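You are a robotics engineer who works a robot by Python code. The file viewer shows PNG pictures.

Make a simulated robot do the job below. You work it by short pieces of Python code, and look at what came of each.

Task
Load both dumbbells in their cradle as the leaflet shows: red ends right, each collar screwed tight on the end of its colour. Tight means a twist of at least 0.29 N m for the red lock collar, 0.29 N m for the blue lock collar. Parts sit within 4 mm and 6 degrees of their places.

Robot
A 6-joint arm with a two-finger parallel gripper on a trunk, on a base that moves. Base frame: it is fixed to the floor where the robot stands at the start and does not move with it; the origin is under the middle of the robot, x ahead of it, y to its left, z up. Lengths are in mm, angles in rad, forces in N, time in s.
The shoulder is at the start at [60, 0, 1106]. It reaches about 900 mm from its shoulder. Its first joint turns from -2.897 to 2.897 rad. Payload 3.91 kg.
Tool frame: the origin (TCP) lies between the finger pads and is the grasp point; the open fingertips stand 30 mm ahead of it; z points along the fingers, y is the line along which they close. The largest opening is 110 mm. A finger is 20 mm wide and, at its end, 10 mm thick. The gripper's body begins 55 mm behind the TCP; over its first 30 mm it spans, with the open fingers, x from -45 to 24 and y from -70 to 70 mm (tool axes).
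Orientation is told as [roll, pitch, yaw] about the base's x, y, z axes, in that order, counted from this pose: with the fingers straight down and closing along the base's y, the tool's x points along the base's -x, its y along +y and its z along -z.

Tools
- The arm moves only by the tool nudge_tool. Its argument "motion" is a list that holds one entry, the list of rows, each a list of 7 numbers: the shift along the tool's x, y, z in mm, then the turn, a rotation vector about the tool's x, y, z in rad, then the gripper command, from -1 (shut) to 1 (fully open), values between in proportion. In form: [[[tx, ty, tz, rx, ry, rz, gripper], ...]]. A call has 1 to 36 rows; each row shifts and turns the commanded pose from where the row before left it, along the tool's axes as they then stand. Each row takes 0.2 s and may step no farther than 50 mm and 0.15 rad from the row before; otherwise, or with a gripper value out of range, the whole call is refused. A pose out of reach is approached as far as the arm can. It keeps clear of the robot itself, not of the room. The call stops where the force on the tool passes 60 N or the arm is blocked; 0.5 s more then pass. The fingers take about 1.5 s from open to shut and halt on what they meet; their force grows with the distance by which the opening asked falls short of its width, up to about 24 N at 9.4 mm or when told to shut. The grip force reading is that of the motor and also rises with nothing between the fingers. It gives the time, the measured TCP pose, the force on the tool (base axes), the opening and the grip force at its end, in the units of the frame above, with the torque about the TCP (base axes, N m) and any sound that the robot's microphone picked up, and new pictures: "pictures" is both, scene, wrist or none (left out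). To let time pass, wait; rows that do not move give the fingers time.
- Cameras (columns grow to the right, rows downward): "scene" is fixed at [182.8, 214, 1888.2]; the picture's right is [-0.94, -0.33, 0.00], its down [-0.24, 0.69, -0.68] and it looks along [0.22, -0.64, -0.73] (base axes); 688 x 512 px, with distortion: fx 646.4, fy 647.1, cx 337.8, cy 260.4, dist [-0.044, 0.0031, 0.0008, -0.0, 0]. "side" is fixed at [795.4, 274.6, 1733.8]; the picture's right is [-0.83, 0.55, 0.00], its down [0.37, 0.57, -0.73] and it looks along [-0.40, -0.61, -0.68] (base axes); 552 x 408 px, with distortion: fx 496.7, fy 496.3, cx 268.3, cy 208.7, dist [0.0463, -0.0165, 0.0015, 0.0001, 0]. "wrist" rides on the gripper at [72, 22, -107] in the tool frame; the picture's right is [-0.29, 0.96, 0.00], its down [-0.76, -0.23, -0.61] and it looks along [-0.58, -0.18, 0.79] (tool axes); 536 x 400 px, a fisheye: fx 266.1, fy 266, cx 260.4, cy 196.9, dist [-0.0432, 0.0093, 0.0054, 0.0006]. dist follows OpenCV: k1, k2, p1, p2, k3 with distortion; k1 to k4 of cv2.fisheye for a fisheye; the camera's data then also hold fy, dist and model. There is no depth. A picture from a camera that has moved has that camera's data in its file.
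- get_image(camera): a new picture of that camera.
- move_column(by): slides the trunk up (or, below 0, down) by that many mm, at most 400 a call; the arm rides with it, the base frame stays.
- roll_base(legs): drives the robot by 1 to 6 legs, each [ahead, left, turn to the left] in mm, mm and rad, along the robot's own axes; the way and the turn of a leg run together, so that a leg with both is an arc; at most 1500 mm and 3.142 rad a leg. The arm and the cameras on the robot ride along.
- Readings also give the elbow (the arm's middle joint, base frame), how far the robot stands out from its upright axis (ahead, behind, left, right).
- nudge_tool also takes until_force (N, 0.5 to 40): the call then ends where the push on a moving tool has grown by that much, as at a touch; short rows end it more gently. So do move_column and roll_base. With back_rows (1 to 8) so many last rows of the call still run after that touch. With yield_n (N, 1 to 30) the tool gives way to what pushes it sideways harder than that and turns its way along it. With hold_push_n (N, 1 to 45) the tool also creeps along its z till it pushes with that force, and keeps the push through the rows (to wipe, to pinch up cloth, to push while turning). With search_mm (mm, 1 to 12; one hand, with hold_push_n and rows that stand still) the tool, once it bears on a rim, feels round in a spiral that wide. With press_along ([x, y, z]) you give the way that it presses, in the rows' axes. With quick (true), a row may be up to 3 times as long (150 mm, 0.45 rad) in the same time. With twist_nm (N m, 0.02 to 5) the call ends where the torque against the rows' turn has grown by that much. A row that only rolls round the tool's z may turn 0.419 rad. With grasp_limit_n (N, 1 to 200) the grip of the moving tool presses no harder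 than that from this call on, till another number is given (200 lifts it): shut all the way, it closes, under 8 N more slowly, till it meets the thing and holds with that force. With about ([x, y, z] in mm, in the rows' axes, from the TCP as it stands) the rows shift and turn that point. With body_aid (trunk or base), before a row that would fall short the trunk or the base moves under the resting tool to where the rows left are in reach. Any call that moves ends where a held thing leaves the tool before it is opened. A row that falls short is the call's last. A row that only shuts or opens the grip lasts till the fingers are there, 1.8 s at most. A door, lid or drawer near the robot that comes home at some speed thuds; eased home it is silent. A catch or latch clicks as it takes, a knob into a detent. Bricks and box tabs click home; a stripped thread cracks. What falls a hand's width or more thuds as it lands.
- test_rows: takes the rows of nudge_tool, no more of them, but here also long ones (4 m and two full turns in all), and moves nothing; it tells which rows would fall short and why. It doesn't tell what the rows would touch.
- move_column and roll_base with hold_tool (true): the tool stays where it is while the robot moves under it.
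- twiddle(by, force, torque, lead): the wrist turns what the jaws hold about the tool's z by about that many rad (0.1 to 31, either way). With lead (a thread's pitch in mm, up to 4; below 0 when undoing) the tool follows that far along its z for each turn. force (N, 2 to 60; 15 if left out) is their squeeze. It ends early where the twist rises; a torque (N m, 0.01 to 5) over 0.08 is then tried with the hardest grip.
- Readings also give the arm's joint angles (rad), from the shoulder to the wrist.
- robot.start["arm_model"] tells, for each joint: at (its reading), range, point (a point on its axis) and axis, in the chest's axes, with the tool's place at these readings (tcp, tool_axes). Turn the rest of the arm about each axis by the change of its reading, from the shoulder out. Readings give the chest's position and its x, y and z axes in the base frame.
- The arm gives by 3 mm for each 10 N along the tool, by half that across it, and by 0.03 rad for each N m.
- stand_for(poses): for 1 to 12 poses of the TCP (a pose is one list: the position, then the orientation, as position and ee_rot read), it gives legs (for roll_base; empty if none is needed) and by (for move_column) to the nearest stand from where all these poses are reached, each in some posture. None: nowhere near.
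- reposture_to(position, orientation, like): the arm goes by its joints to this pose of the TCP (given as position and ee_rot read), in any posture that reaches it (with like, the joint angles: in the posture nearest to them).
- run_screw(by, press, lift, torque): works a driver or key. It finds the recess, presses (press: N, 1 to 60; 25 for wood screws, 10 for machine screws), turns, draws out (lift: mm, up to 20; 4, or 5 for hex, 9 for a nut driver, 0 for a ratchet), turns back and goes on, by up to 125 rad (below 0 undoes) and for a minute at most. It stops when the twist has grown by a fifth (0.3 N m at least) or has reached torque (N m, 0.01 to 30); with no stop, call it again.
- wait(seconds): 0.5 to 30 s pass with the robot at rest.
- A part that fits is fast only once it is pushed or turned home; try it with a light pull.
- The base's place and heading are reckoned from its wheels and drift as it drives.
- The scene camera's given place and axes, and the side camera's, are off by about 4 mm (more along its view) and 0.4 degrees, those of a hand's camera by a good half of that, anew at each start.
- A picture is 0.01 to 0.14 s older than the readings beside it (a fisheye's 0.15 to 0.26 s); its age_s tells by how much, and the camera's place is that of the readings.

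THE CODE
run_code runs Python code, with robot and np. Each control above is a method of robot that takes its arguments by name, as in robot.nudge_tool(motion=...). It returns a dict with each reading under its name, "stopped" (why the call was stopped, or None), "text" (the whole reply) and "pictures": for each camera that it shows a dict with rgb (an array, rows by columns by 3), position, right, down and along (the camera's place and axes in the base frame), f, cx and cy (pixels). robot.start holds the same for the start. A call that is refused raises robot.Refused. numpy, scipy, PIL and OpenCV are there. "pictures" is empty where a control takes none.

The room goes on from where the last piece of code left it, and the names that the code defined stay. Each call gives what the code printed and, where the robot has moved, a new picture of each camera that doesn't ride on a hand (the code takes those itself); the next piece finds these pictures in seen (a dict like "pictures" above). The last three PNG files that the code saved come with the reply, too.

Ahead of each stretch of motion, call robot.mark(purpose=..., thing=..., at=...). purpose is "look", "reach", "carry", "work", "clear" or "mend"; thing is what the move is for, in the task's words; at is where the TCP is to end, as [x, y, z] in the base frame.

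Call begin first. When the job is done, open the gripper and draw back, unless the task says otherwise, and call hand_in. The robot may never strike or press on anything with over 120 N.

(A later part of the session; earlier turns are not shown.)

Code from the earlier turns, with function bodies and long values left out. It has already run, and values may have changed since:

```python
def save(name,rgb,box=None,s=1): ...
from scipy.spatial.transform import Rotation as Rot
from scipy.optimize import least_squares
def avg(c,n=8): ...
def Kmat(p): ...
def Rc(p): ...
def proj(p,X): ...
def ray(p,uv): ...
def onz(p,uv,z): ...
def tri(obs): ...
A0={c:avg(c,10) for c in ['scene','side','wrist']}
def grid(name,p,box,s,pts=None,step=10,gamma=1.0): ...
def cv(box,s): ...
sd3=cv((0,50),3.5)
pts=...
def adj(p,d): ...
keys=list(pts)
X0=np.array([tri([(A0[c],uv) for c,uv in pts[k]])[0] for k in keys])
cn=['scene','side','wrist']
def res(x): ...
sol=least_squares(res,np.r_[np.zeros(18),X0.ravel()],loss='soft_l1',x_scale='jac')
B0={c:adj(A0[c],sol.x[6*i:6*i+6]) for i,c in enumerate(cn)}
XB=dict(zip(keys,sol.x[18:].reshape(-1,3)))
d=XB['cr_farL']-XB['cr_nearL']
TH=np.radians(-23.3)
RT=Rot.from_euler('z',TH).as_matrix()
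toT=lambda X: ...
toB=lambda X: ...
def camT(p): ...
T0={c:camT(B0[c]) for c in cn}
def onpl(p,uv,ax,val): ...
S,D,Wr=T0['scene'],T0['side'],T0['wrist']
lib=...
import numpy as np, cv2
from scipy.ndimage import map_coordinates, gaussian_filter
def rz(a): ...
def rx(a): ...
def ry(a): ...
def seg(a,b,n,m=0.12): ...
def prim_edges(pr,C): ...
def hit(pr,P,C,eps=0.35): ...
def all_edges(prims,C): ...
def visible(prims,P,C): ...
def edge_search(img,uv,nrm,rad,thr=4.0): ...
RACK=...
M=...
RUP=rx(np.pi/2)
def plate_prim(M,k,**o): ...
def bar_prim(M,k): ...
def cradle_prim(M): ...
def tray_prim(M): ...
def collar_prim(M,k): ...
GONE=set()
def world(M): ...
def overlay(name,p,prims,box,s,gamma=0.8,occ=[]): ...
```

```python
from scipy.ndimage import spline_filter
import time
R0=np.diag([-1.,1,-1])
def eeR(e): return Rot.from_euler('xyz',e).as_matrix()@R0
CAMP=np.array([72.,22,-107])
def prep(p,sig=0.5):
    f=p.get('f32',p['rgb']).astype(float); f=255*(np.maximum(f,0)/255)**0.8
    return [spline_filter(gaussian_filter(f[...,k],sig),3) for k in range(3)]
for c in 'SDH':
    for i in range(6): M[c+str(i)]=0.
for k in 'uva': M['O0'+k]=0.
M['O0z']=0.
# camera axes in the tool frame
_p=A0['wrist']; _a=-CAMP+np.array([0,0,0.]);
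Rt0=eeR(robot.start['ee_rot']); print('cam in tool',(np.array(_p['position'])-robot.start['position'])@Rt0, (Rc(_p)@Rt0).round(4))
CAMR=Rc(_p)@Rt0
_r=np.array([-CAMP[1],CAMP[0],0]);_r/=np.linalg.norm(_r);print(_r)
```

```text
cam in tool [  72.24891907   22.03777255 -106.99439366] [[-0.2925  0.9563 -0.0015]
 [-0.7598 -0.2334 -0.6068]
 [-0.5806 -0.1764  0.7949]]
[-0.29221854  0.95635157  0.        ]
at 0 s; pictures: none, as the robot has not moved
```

```python
lib2=r'''
def standT(M,n):
    R=rz(M['O%da'%n]); piv=np.array([500.,-300,0]); return R,piv-R@piv+np.array([M['O%du'%n],M['O%dv'%n],M['O%dz'%n]])
def camof(V,M):
    p=V['p']; q=dict(p); Rm=V['Rm']; pos=p['position']
    if V['cam']=='wrist':
        d=np.array([M['H%d'%i] for i in range(6)])
        if V['id']+'_0' in M: d=d+np.array([M[V['id']+'_%d'%i] for i in range(6)])
        pos=pos+d[:3]@Rm; Rm=Rot.from_rotvec(d[3:]).as_matrix().T@Rm
        R,t=standT(M,V['stand']); pos=R@pos+t; Rm=Rm@R.T
    else:
        c='S' if V['cam']=='scene' else 'D'; d=np.array([M[c+str(i)] for i in range(6)])
        pos=pos+d[:3]; Rm=Rm@Rot.from_rotvec(d[3:]).as_matrix().T
    q['position']=pos; q['right'],q['down'],q['along']=Rm
    return q
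_EC={}
def edges_c(prims,C):
    E=[]
    ck=np.round(C,0).tobytes()
    for pr in prims:
        key=(pr[0],pr[2].tobytes(),pr[3].tobytes(),tuple(pr[4]),str(pr[5]),ck)
        if key not in _EC:
            if len(_EC)>40000: _EC.clear()
            _EC[key]=prim_edges(pr,np.round(C,0))[0]
        E.append(_EC[key])
    return np.vstack(E)
def measure(V,M,rad,thr=5):
    q=camof(V,M); prims=V['prims'](M); C=q['position']
    P,T,L=all_edges(prims,np.round(C,0))
    uv=proj(q,P); H,W=q['rgb'].shape[:2]
    v=(uv[:,0]>4)&(uv[:,0]<W-5)&(uv[:,1]>4)&(uv[:,1]<H-5)&((P-C)@q['along']>5)
    if V.get('use') is not None: v&=np.array([V['use'](pr[1]) for pr in prims])[L]
    idx=np.where(v)[0]
    if V.get('mask') is not None: idx=idx[V['mask'][uv[idx,1].round().astype(int),uv[idx,0].round().astype(int)]]
    idx=idx[visible(prims+V.get('occ',[]),P[idx],C)]
    t=proj(q,P[idx]+0.3*T[idx])-uv[idx]; t/=np.linalg.norm(t,axis=1)[:,None]+1e-12; n=np.c_[-t[:,1],t[:,0]]
    d,ok,g=edge_search(V['img'],uv[idx],n,rad,thr)
    idx,n,d,g=idx[ok],n[ok],d[ok],g[ok]
    return dict(idx=idx,n=n,tgt=uv[idx]+d[:,None]*n,w=np.minimum(g/20,1)*V.get('w',1),names=[prims[l][1] for l in L[idx]],C=np.round(C,0))
def vres(V,M,ms):
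    q=camof(V,M); P=edges_c(V['prims'](M),ms['C'])[ms['idx']]
    return ((proj(q,P)-ms['tgt'])*ms['n']).sum(1)
def is_ang(k): return k[-1] in 'ab' and k not in ('tb',) or k.endswith('yaw') or (k[-1] in '345' and (k[0] in 'SDH' and len(k)==2 or '_' in k))
def fit(views,M,free,rads=(3,2,1.5,1.2),sig=0.35,mean=None,verbose=True,show=None):
    M=dict(M); ks=list(free); sg=np.array([free[k] for k in ks]); mu=np.array([(mean or {}).get(k,M[k]) for k in ks])
    for rad in rads:
        ms=[measure(V,M,rad) for V in views]
        r0=[vres(V,M,m) for V,m in zip(views,ms)]; J=[]
        for k in ks:
            h=1e-4 if is_ang(k) else 0.03; M2=dict(M); M2[k]+=h; col=[]
            for V,m,r in zip(views,ms,r0):
                if ('_' in k and k.split('_')[0]!=V['id']) or (len(k)==2 and k[1].isdigit() and k[0] in 'SDH' and k[0]!={'scene':'S','side':'D','wrist':'H'}[V['cam']]): col.append(0*r)
                else: col.append((vres(V,M2,m)-r)/h)
            J.append(np.concatenate(col))
        J=np.array(J).T; r=np.concatenate(r0); w0=np.concatenate([m['w'] for m in ms]); x=np.array([M[k] for k in ks]); dx=np.zeros(len(ks))
        for it in range(12):
            e=r+J@dx; c=max(0.35,rad*0.3); w=w0/(1+(e/c)**2)/sig**2
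            A=J.T@(J*w[:,None])+np.diag(1/sg**2); b=-J.T@(w*r)-(x-mu)/sg**2; dx=np.linalg.solve(A,b)
        for k,d in zip(ks,dx): M[k]+=d
    sd=np.sqrt(np.diag(np.linalg.inv(A))); e=r+J@dx
    if verbose:
        o=0; s=''
        for V,m in zip(views,ms): n=len(m['idx']); s+=' %s:%d/%.2f'%(V['id'],n,np.median(np.abs(e[o:o+n])) if n else -1); o+=n
        print('fit'+s)
        print(' '.join(('%s=%.4f(%.4f)' if is_ang(k) else '%s=%.2f(%.2f)')%(k,M[k],d) for k,d in zip(ks,sd) if show is None or show(k)))
    return M
'''
open('lib2.py','w').write(lib2); exec(lib2)
def mkview(id,cam,p,prims,stand=0,**kw):
    pT=camT(p); return dict(id=id,cam=cam,p=pT,Rm=Rc(pT),img=prep(p),prims=prims,stand=stand,**kw)
def polymask(shape,polys):
    m=np.ones(shape[:2],np.uint8)
    for pl in polys: cv2.fillPoly(m,[np.int32(pl)],0)
    return m>0
def fishmask():
    yy,xx=np.mgrid[:400,:536]; return np.hypot(xx-260.4,yy-196.9)<284
BODY=[(78,298),(95,250),(415,187),(436,183),(450,203),(447,245),(470,275),(486,330),(480,350),(380,400),(125,400),(75,380),(58,360),(65,320)]
FING=[[(105,255),(130,198),(155,166),(170,164),(184,190),(165,245)],[(342,116),(360,112),(378,130),(392,132),(432,186),(378,202),(345,140)]]
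VS0=mkview('s0','scene',A0['scene'],world,mask=polymask((512,688),[[(0,482),(330,470),(410,450),(440,420),(560,410),(580,512),(0,512)]]))
VD0=mkview('d0','side',A0['side'],world,mask=polymask((408,552),[[(0,50),(35,60),(148,168),(156,168),(156,368),(0,390)]]))
VW0=mkview('w0','wrist',A0['wrist'],world,mask=polymask((400,536),[BODY]+FING)&fishmask())
# start from the bundle adjustment
for c,l in (('scene','S'),('side','D')):
    d=sol.x[6*cn.index(c):][:6]
    for i in range(3): M[l+str(i)]=toT(d[:3])[i]; M[l+str(i+3)]=toT(d[3:])[i]
d=sol.x[12:18]; Rm=Rc(A0['wrist'])
for i in range(3): M['H%d'%i]=(Rm@d[:3])[i]; M['H%d'%(i+3)]=(Rm@d[3:])[i]
CAMFREE={**{c+str(i):(3 if i<3 else 0.005) for c in 'SD' for i in range(6)},**{'H%d'%i:(1.6 if i<3 else 0.003) for i in range(6)}}
ZERO={k:0 for k in CAMFREE}
free=dict(CAMFREE)
for k in 'tu0 tu1 tv0 tv1 tz RG RY RW tG tY tW rh kwG kwY kwW kdG kdY kdW kh bL br fr f0 f1 hr cu cv cz chu chv crow pw p0 p1 pz g0 g1 af ch crh'.split(): free[k]=3
free['cyaw']=0.01
for k in RACK:
    for s in ('u','v','z','ku','kv'): free[k+s]=2
for k in ('B1','B2'):
    for s in 'uvz': free[k+s]=3
    free[k+'a']=0.02
for k in ('b1','b2','r1','r2'):
    free[k+'u']=free[k+'v']=3; free[k+'a']=0.5
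M['b1a']=0.35;M['b2a']=0.;M['r1a']=0.2;M['r2a']=0.2
t=time.time(); M1=fit([VS0,VD0,VW0],M,free,rads=(2,1.5,1.2,1.0),mean=ZERO); print(time.time()-t)
overlay('a.png',camof(VS0,M1),world(M1),(390,210,620,420),6)
overlay('b.png',camof(VS0,M1),world(M1),(250,125,510,335),5.5)
overlay('c.png',camof(VW0,M1),world(M1),(0,40,170,260),5.5);
```

```text
fit s0:2149/0.12 d0:1782/0.14 w0:588/0.17
S0=-4.35(1.23) S1=-2.38(1.25) S2=-1.52(1.35) S3=-0.0005(0.0008) S4=-0.0011(0.0008) S5=-0.0026(0.0005) D0=-0.39(1.05) D1=-2.45(1.19) D2=-0.46(1.35) D3=-0.0032(0.0008) D4=0.0002(0.0007) D5=0.0015(0.0006) H0=0.41(0.92) H1=-1.46(0.76) H2=-0.82(0.86) H3=0.0014(0.0009) H4=0.0017(0.0008) H5=-0.0004(0.0008) tu0=326.04(0.49) tu1=868.60(0.56) tv0=-878.62(0.65) tv1=-335.12(0.44) tz=822.38(0.56) RG=57.91(0.09) RY=51.66(0.09) RW=44.79(0.09) tG=14.63(0.15) tY=14.21(0.16) tW=13.17(0.15) rh=13.04(0.07) kwG=53.79(0.17) kwY=48.38(0.21) kwW=47.65(0.22) kdG=14.95(0.27) kdY=14.26(0.32) kdW=13.81(0.29) kh=18.34(0.17) bL=150.99(0.24) br=12.48(0.07) fr=19.63(0.06) f0=55.20(0.15) f1=70.42(0.16) hr=12.60(0.08) cu=486.04(0.47) cv=-48.15(0.62) cz=822.46(0.64) chu=130.00(0.19) chv=100.19(0.14) crow=75.60(0.11) pw=25.86(0.06) p0=45.06(0.10) p1=67.85(0.12) pz=876.93(0.63) g0=13.49(0.10) g1=54.07(0.16) af=47.22(0.18) ch=19.53(0.40) crh=12.25(0.10) cyaw=-0.0007(0.0007) G1u=626.16(0.40) G1v=-380.51(0.49) G1z=881.76(0.58) G1ku=628.47(0.42) G1kv=-381.04(0.49) W1u=625.29(0.41) W1v=-471.84(0.50) W1z=867.65(0.62) W1ku=628.72(0.46) W1kv=-471.77(0.50) Y1u=625.30(0.40) Y1v=-562.09(0.50) Y1z=875.24(0.60) Y1ku=625.44(0.45) Y1kv=-562.15(0.51) Y2u=625.39(0.41) Y2v=-653.16(0.54) Y2z=874.83(0.61) Y2ku=624.99(0.48) Y2kv=-652.87(0.55) G2u=625.96(0.42) G2v=-743.79(0.59) G2z=880.41(0.63) G2ku=627.27(0.48) G2kv=-743.64(0.61) W2u=624.68(0.46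) W2v=-834.34(0.73) W2z=867.56(0.70) W2ku=627.86(0.59) W2kv=-834.05(0.77) W3u=781.32(0.49) W3v=-380.75(0.51) W3z=868.26(0.63) W3ku=784.64(0.49) W3kv=-380.81(0.50) G3u=782.37(0.47) G3v=-471.71(0.51) G3z=880.69(0.63) G3ku=784.50(0.48) G3kv=-471.74(0.48) Y3u=781.40(0.47) Y3v=-562.20(0.54) Y3z=874.98(0.64) Y3ku=781.42(0.52) Y3kv=-562.33(0.52) G4u=782.23(0.45) G4v=-652.88(0.55) G4z=880.79(0.62) G4ku=784.08(0.50) G4kv=-652.87(0.54) W4u=780.72(0.48) W4v=-742.94(0.63) W4z=868.26(0.67) W4ku=784.26(0.58) W4kv=-743.73(0.62) Y4u=781.40(0.47) Y4v=-834.41(0.66) Y4z=874.66(0.66) Y4ku=781.58(0.52) Y4kv=-833.82(0.67) B1u=465.57(0.41) B1v=-507.05(0.45) B1z=847.13(0.57) B1a=-0.0007(0.0009) B2u=374.84(0.45) B2v=-507.23(0.47) B2z=846.99(0.59) B2a=-0.0012(0.0009) b1u=518.55(0.44) b1v=-714.17(0.57) b1a=0.6402(0.0288) b2u=482.68(0.47) b2v=-803.17(0.64) b2a=-0.1700(0.0289) r1u=382.25(0.49) r1v=-714.24(0.59) r1a=0.2108(0.0275) r2u=362.14(0.51) r2v=-832.09(0.69) r2a=0.1809(0.0308)
9.800349950790405
at 0 s; pictures: a.png, b.png, c.png
```

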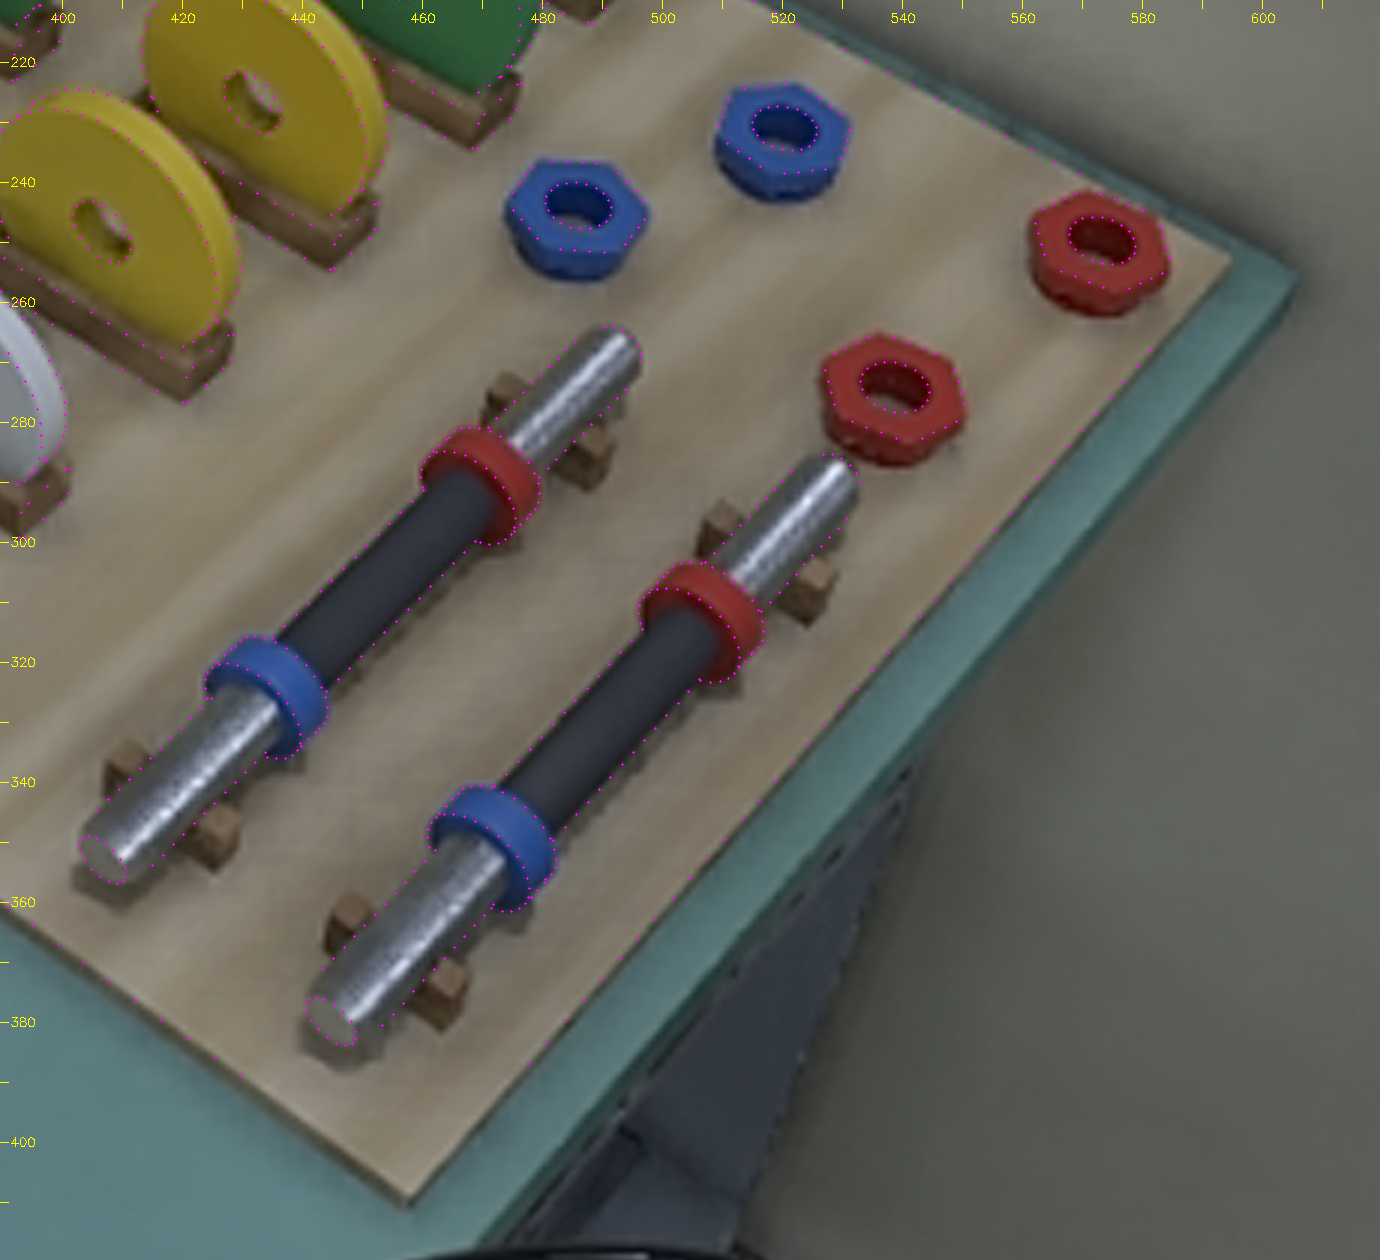

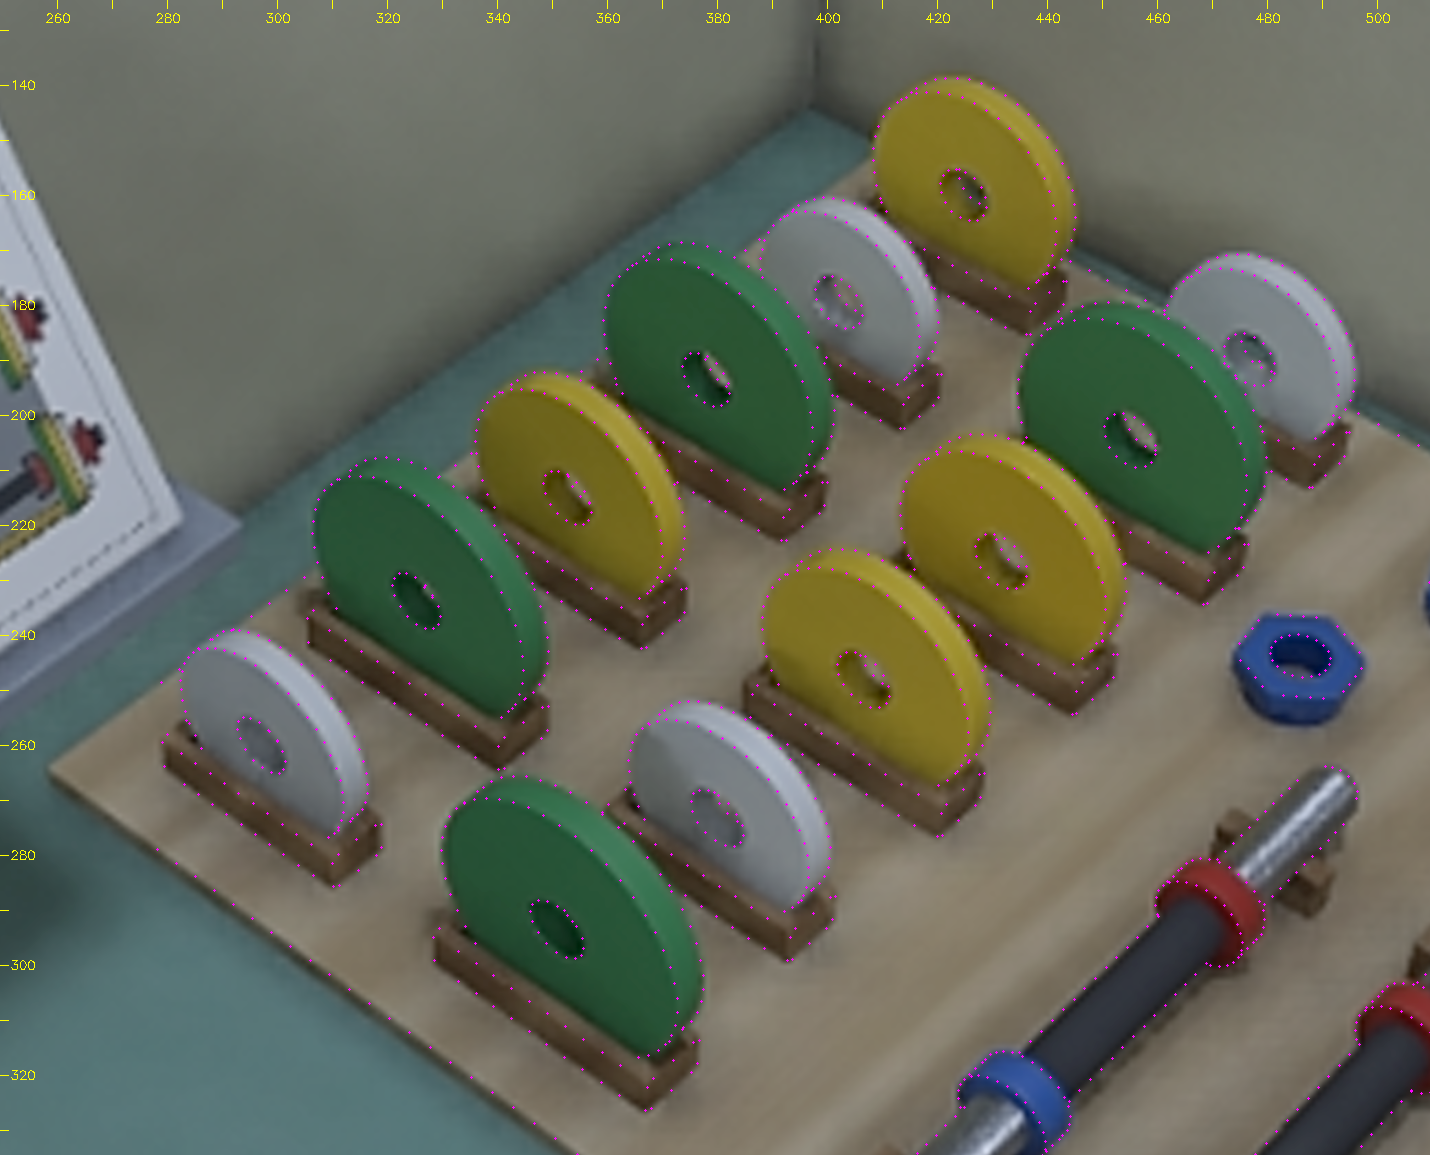

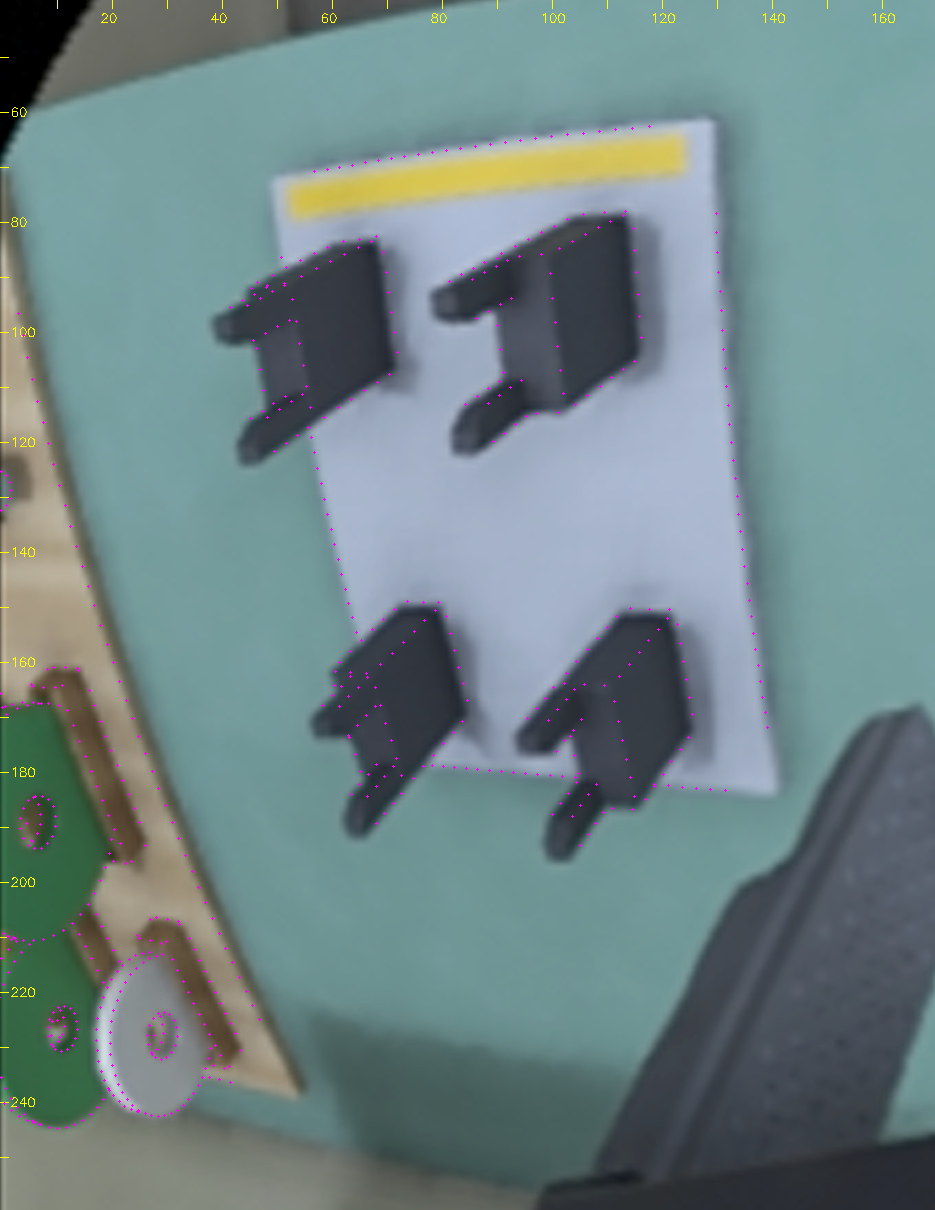

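```python
M=M1
Dc=camof(VD0,M); Sc=camof(VS0,M); Wc=camof(VW0,M)
for uv in [(482,327),(520,357),(550,376)]: print('trunk top edge (base)',toB(onpl(Dc,uv,2,935)).round())
print('arm foot',toB(onpl(Dc,(515,322),2,939)).round(),toB(onpl(Dc,(546,300),2,939)).round())
print('base rim',[toB(onpl(Wc,uv,2,z)).round() for z in (150,250) for uv in [(140,5),(190,20),(240,7)]])
for uv in [(615,487),(628,491),(688,392)]: print(onpl(Sc,uv,1,-903))
AM=robot.start['arm_model']; JI=[0,1,3,4,5,6]
AX=np.array(AM['axis'])[JI];AX/=np.linalg.norm(AX,axis=1)[:,None];PT=np.array(AM['point'])[JI];Q0=np.array(AM['at'])[JI];RNG=np.array(AM['range'])[JI]
TCP0=np.array(AM['tcp'])+[0,0,0];RT0=np.array(AM['tool_axes']).T
def fk(q,full=False):
    R=np.eye(3);t=np.zeros(3);pts_=[];ax=[]
    for i in range(6):
        pts_.append(R@PT[i]+t);ax.append(R@AX[i])
        Ri=Rot.from_rotvec(AX[i]*(q[i]-Q0[i])).as_matrix()
        t=t+R@(PT[i]-Ri@PT[i]);R=R@Ri
    if full: return R@TCP0+t,R@RT0,np.array(pts_),np.array(ax)
    return R@TCP0+t,R@RT0
def ik(p,R,q,n=60):
    q=np.array(q,float)
    for it in range(n):
        pp,RR,ps,ax=fk(q,True)
        e=np.r_[(p-pp)/300,Rot.from_matrix(R@RR.T).as_rotvec()]
        if np.linalg.norm(e)<1e-4: break
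        J=np.vstack([np.cross(ax,pp-ps).T/300,ax.T])
        dq=J.T@np.linalg.solve(J@J.T+1e-4*np.eye(6),e); s=np.abs(dq).max()
        q=np.clip(q+dq*min(1,0.3/s),RNG[:,0],RNG[:,1])
    return q,np.linalg.norm(e[:3])*300+np.linalg.norm(e[3:])*300
def RD(tilt=0,yaw=0): return rz(yaw)@ry(-tilt)@R0   # tool down, tip leaning away from the robot by tilt
def ikT(p,R,st,q=None):
    # st=(u,v,heading in table frame,chest z)
    Rb=rz(st[2]); return ik(Rb.T@(np.array(p,float)-[st[0],st[1],st[3]]),Rb.T@R,Q0 if q is None else q)
print(RD(0.5)[:,2])
for st in [(0,-400,0,1110),(60,-400,0,1110),(100,-400,0,1110),(100,-420,0,1110)]:
    print(st)
    for nm,p,rr in [('Y4',(781,-834,875),52),('G4',(782,-653,881),58),('W3',(781,-381,868),45),('W2',(625,-834,868),45),('farL',(561,135,897),52),('nearL',(410,135,897),52)]:
        o=''
        for tilt in (0,10,20,30,40,50):
            R=RD(np.radians(tilt)); q,e=ikT(np.array(p)-R[:,2]*(rr+5),R,st); o+=' %d:%s'%(tilt,'%.2f'%q[2] if e<1 else 'X')
        print('  ',nm,o)
```

```text
trunk top edge (base) [163.  39. 935.]
trunk top edge (base) [157. 116. 935.]
trunk top edge (base) [146. 167. 935.]
arm foot [105.  66. 939.] [ 12.  66. 939.]
base rim [array([  85., -297.,  150.]), array([ 251., -121.,  150.]), array([271.,  84., 150.]), array([ 111., -258.,  250.]), array([262., -98., 250.]), array([281.,  88., 250.])]
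[   5.4 -903.    -2.4]
[ -28.9 -903.    21.2]
[   2.2 -903.   545. ]
[ 0.47942554  0.         -0.87758256]
(0, -400, 0, 1110)
   Y4  0:X 10:X 20:X 30:X 40:X 50:0.34
   G4  0:X 10:X 20:0.35 30:0.68 40:0.90 50:1.04
   W3  0:X 10:0.38 20:0.73 30:0.96 40:1.14 50:1.26
   W2  0:X 10:0.36 20:0.64 30:0.83 40:0.97 50:1.06
   farL  0:X 10:X 20:0.39 30:0.61 40:0.75 50:0.85
   nearL  0:0.68 10:0.83 20:0.95 30:1.04 40:1.11 50:1.15
(60, -400, 0, 1110)
   Y4  0:X 10:X 20:X 30:0.28 40:0.56 50:0.71
   G4  0:X 10:0.48 20:0.79 30:1.00 40:1.17 50:1.29
   W3  0:0.52 10:0.83 20:1.06 30:1.25 40:1.40 50:1.50
   W2  0:0.48 10:0.73 20:0.91 30:1.05 40:1.16 50:1.23
   farL  0:0.13 10:0.48 20:0.68 30:0.82 40:0.93 50:0.99
   nearL  0:0.87 10:0.98 20:1.07 30:1.14 40:1.18 50:1.20
(100, -400, 0, 1110)
   Y4  0:X 10:X 20:0.27 30:0.58 40:0.76 50:0.89
   G4  0:0.42 10:0.75 20:0.99 30:1.18 40:1.32 50:1.43
   W3  0:0.81 10:1.05 20:1.25 30:1.42 40:1.55 50:1.65
   W2  0:0.71 10:0.90 20:1.05 30:1.17 40:1.26 50:1.32
   farL  0:0.44 10:0.66 20:0.81 30:0.93 40:1.02 50:1.07
   nearL  0:0.97 10:1.06 20:1.13 30:1.18 40:1.22 50:1.23
(100, -420, 0, 1110)
   Y4  0:X 10:X 20:0.41 30:0.67 40:0.85 50:0.96
   G4  0:0.49 10:0.80 20:1.03 30:1.22 40:1.36 50:1.47
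   W3  0:0.80 10:1.04 20:1.24 30:1.41 40:1.55 50:X
   W2  0:0.79 10:0.98 20:1.13 30:1.24 40:1.33 50:1.39
   farL  0:0.27 10:0.53 20:0.70 30:0.83 40:0.92 50:0.98
   nearL  0:0.87 10:0.96 20:1.04 30:1.09 40:1.13 50:1.14
at 0 s; pictures: none, as the robot has not moved
```

```python
def eul(Rt): return Rot.from_matrix(RT@Rt@R0.T).as_euler('xyz')
def poseB(p,R): return [float(x) for x in np.r_[toB(p),eul(R)]]
ps=[]
for p,rr,tilt in [((781,-834,875),52,28),((782,-653,881),58,8),((781,-381,868),45,10),((561,135,897),52,8),((410,135,897),52,0),((375,-507,847),15,0)]:
    R=RD(np.radians(tilt)); ps.append(poseB(np.array(p)-R[:,2]*(rr+5),R))
r=robot.stand_for(poses=ps); print(r['text'])
r=robot.stand_for(poses=[ps[2]]); print(r['text'])
r=robot.stand_for(poses=[poseB((781,-562,935),RD(0))]); print(r['text'])
grid('a.png',A0['scene'],(455,320,565,430),10,gamma=0.45);
```

```text
legs: None
by: None
legs: [[-75.0, -300.0, 0.0]]
by: 0.0
legs: None
by: None
at 0 s; pictures: scene, side, a.png
```

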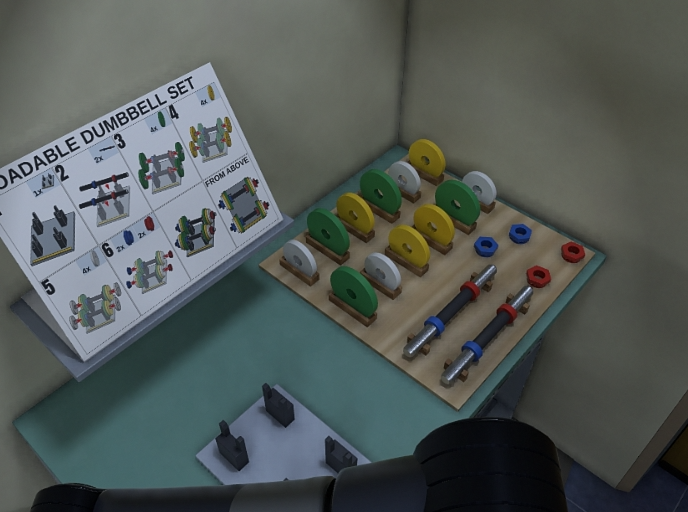

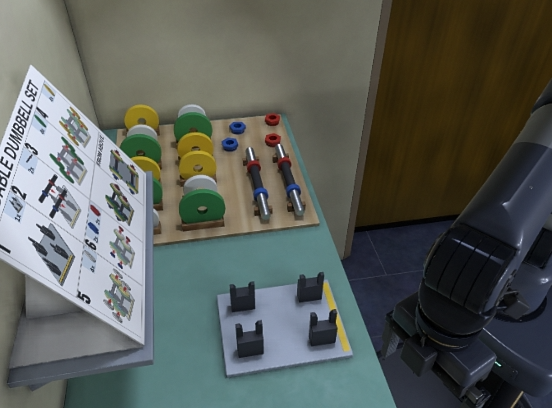

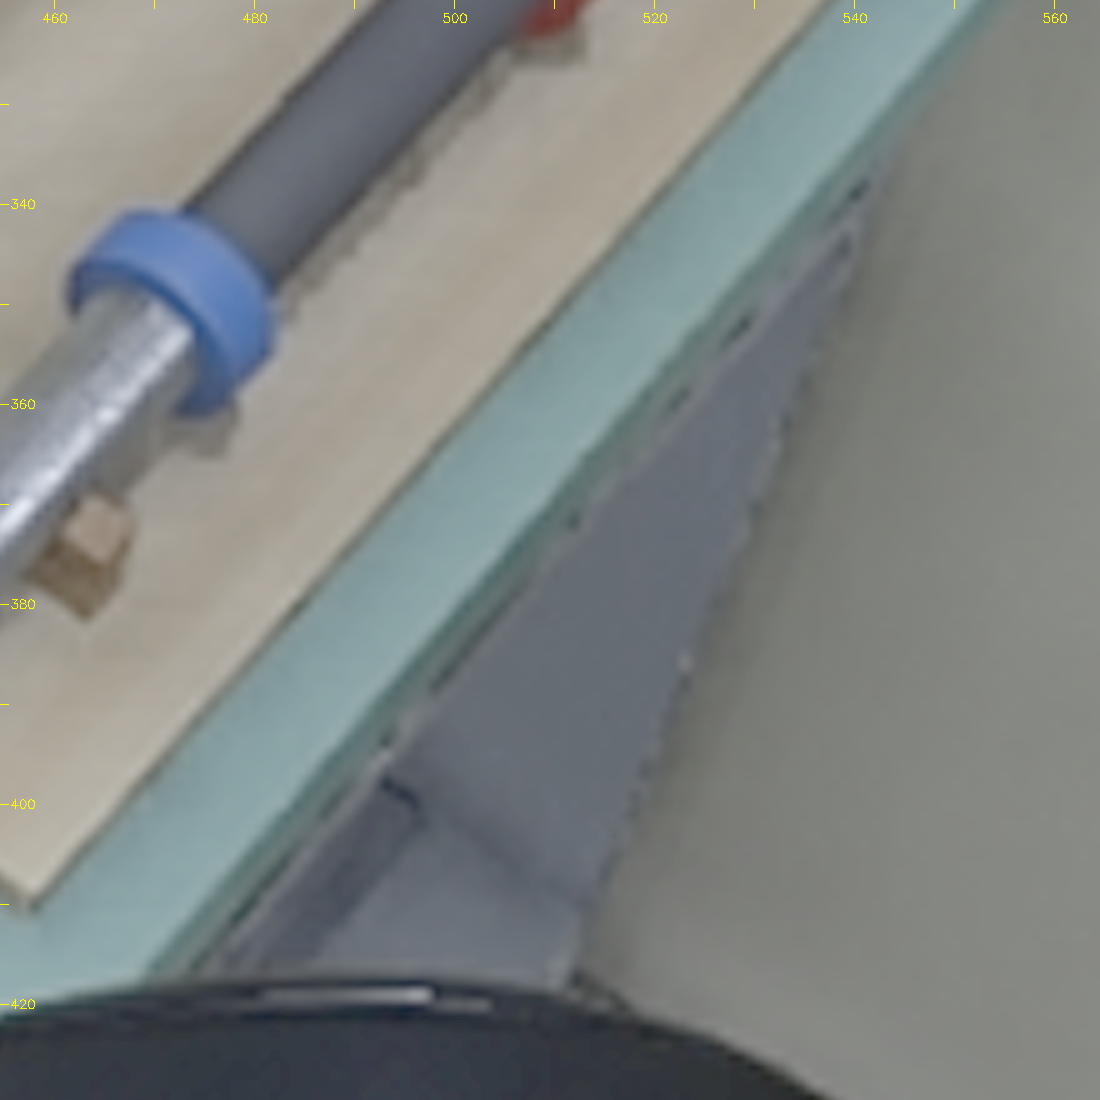

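```python
for uv in [(512.5,410),(512,417),(541,340),(495,399),(496,402),(484,416)]:
    print(uv,[onpl(Sc,uv,1,v).tolist() for v in (-890,-870)])
for uv in [(251,41),(243,42),(250,45),(243,145),(227,232)]:
    print(uv,[onpl(Wc,uv,1,v).tolist() for v in (220,235)],onpl(Wc,uv,2,0),onpl(Wc,uv,2,100))
for v in (-200,-350,-450):
  for u in range(680,860,20):
    r=robot.stand_for(poses=[poseB((u,v,930),RD(0))]); L=r['legs']
    print(v,u,L,r['by'],None if not L else toT([L[0][0],L[0][1],0]).round())
grid('a.png',A0['wrist'],(120,0,280,160),7,gamma=0.5);
```

```text
(512.5, 410) [[373.8, -890.0, 46.1], [368.7, -870.0, 77.9]]
(512, 417) [[367.1, -890.0, 9.2], [362.1, -870.0, 41.7]]
(541, 340) [[370.8, -890.0, 429.8], [365.8, -870.0, 455.0]]
(495, 399) [[439.2, -890.0, 40.3], [433.0, -870.0, 72.3]]
(496, 402) [[432.8, -890.0, 28.7], [426.7, -870.0, 60.8]]
(484, 416) [[456.0, -890.0, -90.0], [449.5, -870.0, -55.8]]
(251, 41) [[415.8, 220.0, -772.6], [379.7, 235.0, -176.3]] [369.  239.4   0. ] [363.  241.9 100. ]
(243, 42) [[356.9, 220.0, 302.2], [338.1, 235.0, 582.6]] [377.2 203.8   0. ] [370.5 209.2 100. ]
(250, 45) [[437.1, 220.0, -627.1], [394.7, 235.0, -73.5]] [389.1 237.    0. ] [381.4 239.7 100. ]
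(243, 145) [[2003.2, 220.0, -2195.9], [1500.5, 235.0, -1181.2]] [915.3 252.5   0. ] [865.8 253.9 100. ]
(227, 232) [[1123.2, 220.0, 435.8], [879.2, 235.0, 676.9]] [1564.1  192.9    0. ] [1462.9  199.1  100. ]
-200 680 [[0.0, -150.0, 0.0]] 0.0 [  59. -138.    0.]
-200 700 [[0.0, -150.0, 0.0]] 0.0 [  59. -138.    0.]
-200 720 [[0.0, -150.0, 0.0]] 0.0 [  59. -138.    0.]
-200 740 [[0.0, -150.0, 0.0]] 0.0 [  59. -138.    0.]
-200 760 [[0.0, -150.0, 0.0]] 0.0 [  59. -138.    0.]
-200 780 None None None
-200 800 None None None
-200 820 None None None
-200 840 None None None
-350 680 [[-75.0, -300.0, 0.0]] 0.0 [  50. -305.    0.]
-350 700 [[-75.0, -300.0, 0.0]] 0.0 [  50. -305.    0.]
-350 720 [[-75.0, -300.0, 0.0]] 0.0 [  50. -305.    0.]
-350 740 [[-75.0, -300.0, 0.0]] 0.0 [  50. -305.    0.]
-350 760 [[-75.0, -300.0, 0.0]] 0.0 [  50. -305.    0.]
-350 780 None None None
-350 800 None None None
-350 820 None None None
-350 840 None None None
-450 680 [[-75.0, -300.0, 0.0]] 0.0 [  50. -305.    0.]
-450 700 [[-75.0, -300.0, 0.0]] 0.0 [  50. -305.    0.]
-450 720 [[-75.0, -300.0, 0.0]] 0.0 [  50. -305.    0.]
-450 740 [[-75.0, -300.0, 0.0]] 0.0 [  50. -305.    0.]
-450 760 [[-150.0, -450.0, 0.0], [0.0, 0.0, -0.262]] 0.0 [  40. -473.    0.]
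-450 780 None None None
-450 800 None None None
-450 820 None None None
-450 840 None None None
at 0 s; pictures: scene, side, a.png
```

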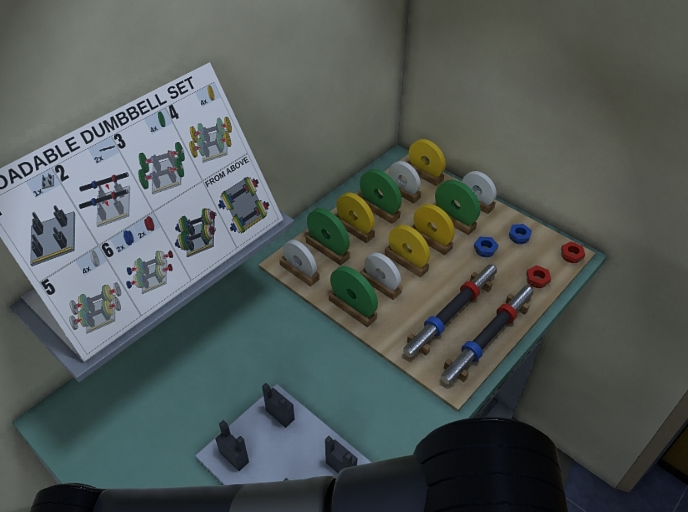

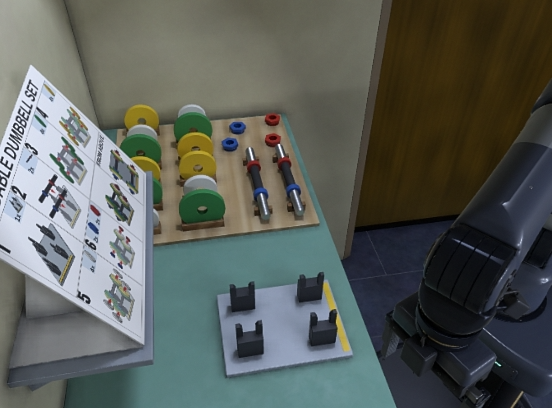

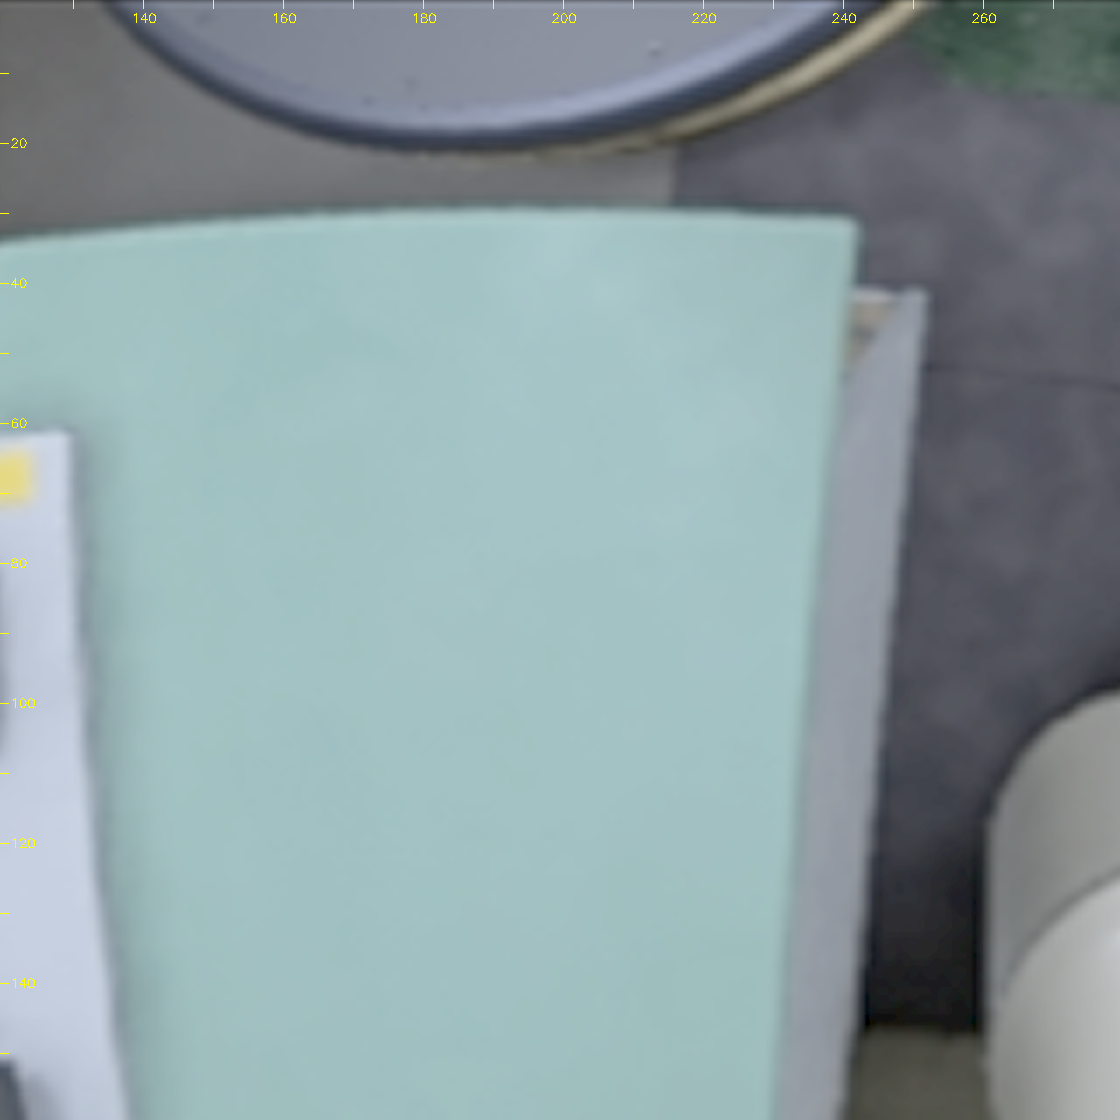

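```python
ST={'n':0,'last':robot.start,'g':1.0}
def rd(r):
    ST['last']=r; return r
def leg_to(u,v,h):
    # from the odometry pose, to a pose given in the true table frame
    x,y,th=ST['last']['robot x, y, heading']
    R,t=standT(M,ST['n']); pT=R.T@(np.array([u,v,0.])-t); pB=toB(pT); hB=h-M['O%da'%ST['n']]+TH
    d=rz(-th)@(pB-[x,y,0]); a=hB-th
    V=np.eye(2) if abs(a)<1e-4 else np.array([[np.sin(a),-(1-np.cos(a))],[1-np.cos(a),np.sin(a)]])/a
    al=np.linalg.solve(V,d[:2]); return [float(al[0]),float(al[1]),float(a)]
leg=leg_to(48,-350,0); print(leg)
robot.mark(purpose='reach',thing='dumbbell bar',at=[float(x) for x in toB([498,-240,1150])])
r=rd(robot.roll_base(legs=[leg])); print(r['text'])
ST['n']=1
for k in 'uvaz': M['O1'+k]=0.
A1={c:avg(c,6) for c in cn}
grid('a.png',A1['wrist'],(0,0,536,400),2.5,gamma=0.7,step=20);
```

```text
[-25.437735371140477, -353.3298187186075, -0.4086617157146788]
time_s: 2.3
position: [363.4, -412.6, 1150.0]
ee_rot: [0.0, -0.003, -0.405]
force: [0.8, 1.0, -0.1]
moment: [-0.03, 0.01, -0.02]
grip_width: 110.0
grasp_force: 0.0
joint angles: [-0.295, 0.354, 0.0, 1.461, -0.005, 1.333, 0.295]
elbow: [56.8, -372.8, 1455.1]
trunk travel left (down, up): [-545.0, 45.0]
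robot x, y, heading: [-92.2, -340.9, -0.405]
stands out: [497.0, 298.0, 296.0, 298.0]
chest position: [-105.2, -341.2, 1107.9]
chest axes: [[0.9189, -0.3944, 0.0075], [0.3943, 0.9189, 0.0069], [-0.0096, -0.0034, 0.9999]]
at 2 s; pictures: scene, side, a.png
```

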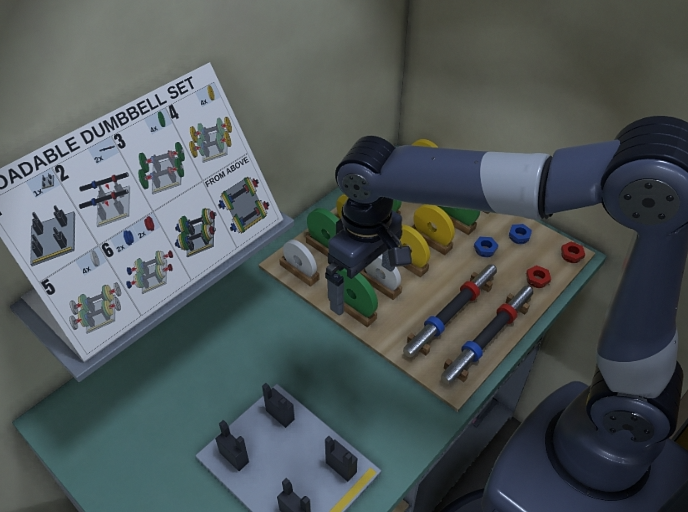

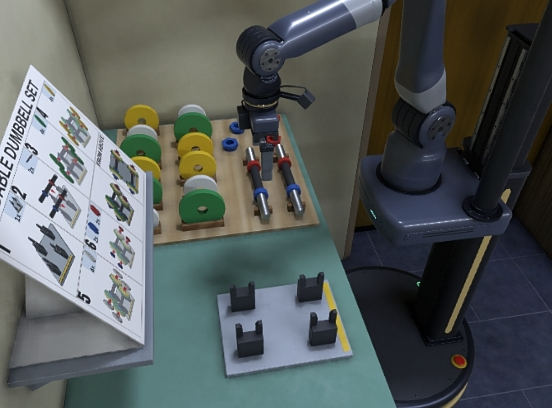

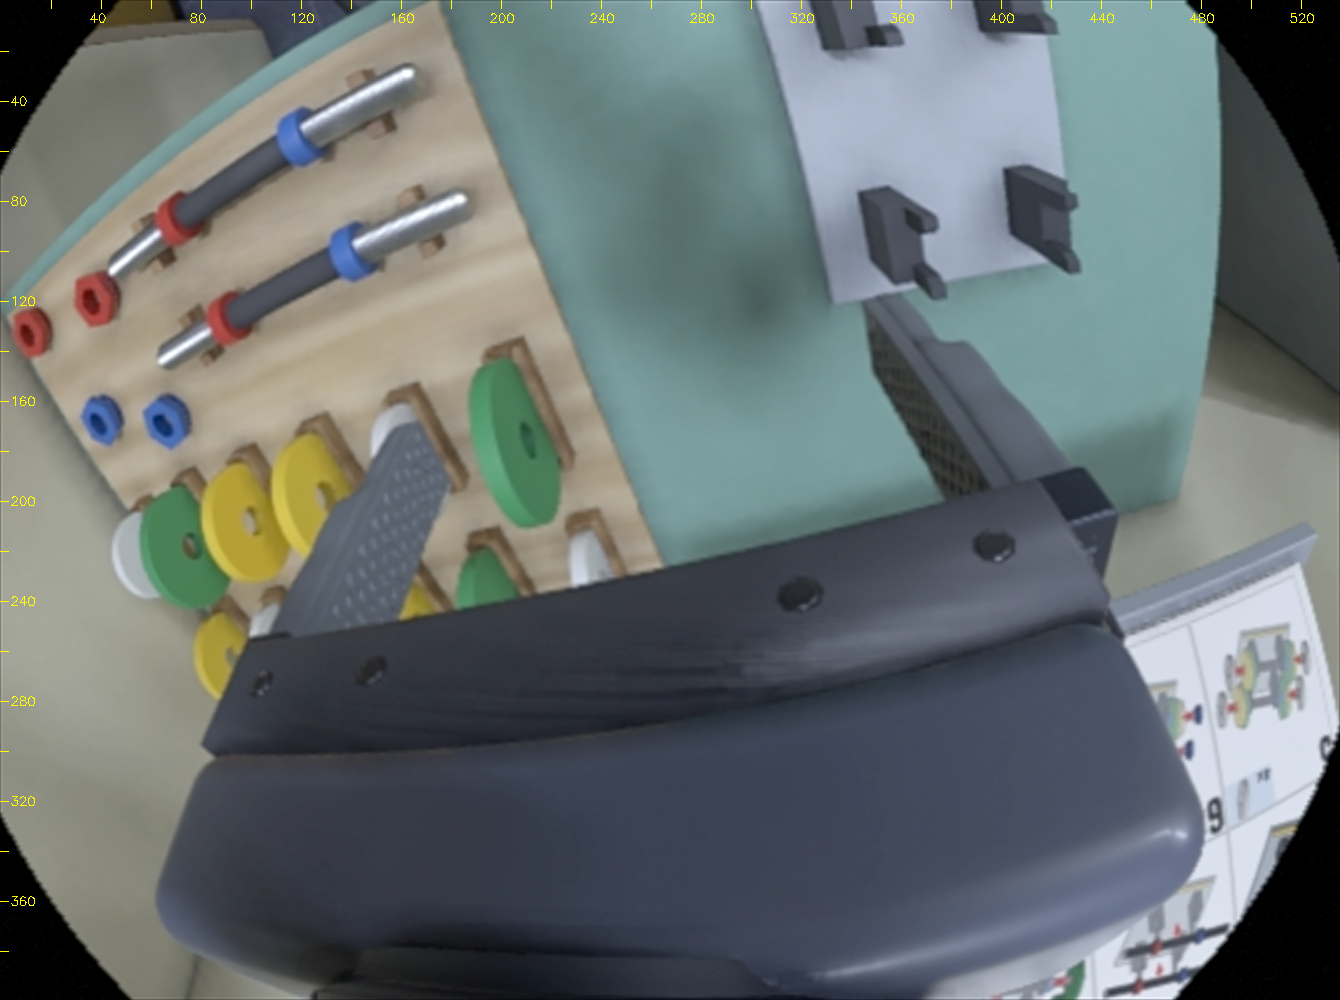

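```python
r=robot.get_image(camera='wrist'); print(r['text']); print(r.keys())
print(A1['wrist']['position'],r['pictures']['wrist']['position'])
GM=polymask((400,536),[BODY]+FING)&fishmask()
VW1=mkview('w1','wrist',A1['wrist'],world,stand=1,mask=GM)
fr={'O1u':10,'O1v':10,'O1a':0.02,'O1z':2}
M2=fit([VW1],M,fr,rads=(6,4,2.5,1.5))
overlay('a.png',camof(VW1,M2),world(M2),(0,0,450,300),3.2)
grid('b.png',A1['side'],(220,10,340,200),6,gamma=0.55)
grid('c.png',A1['scene'],(310,125,450,325),6,gamma=0.55);
```

```text
taken
dict_keys(['stopped', 'text', 'taken', 'pictures'])
[ 304.1 -364.3 1255.7] [ 304.1 -364.3 1255.7]
fit w1:1462/0.18
O1u=-1.35(0.03) O1v=-10.39(0.04) O1a=-0.0077(0.0001) O1z=-1.94(0.06)
at 2 s; pictures: a.png, b.png, c.png
```

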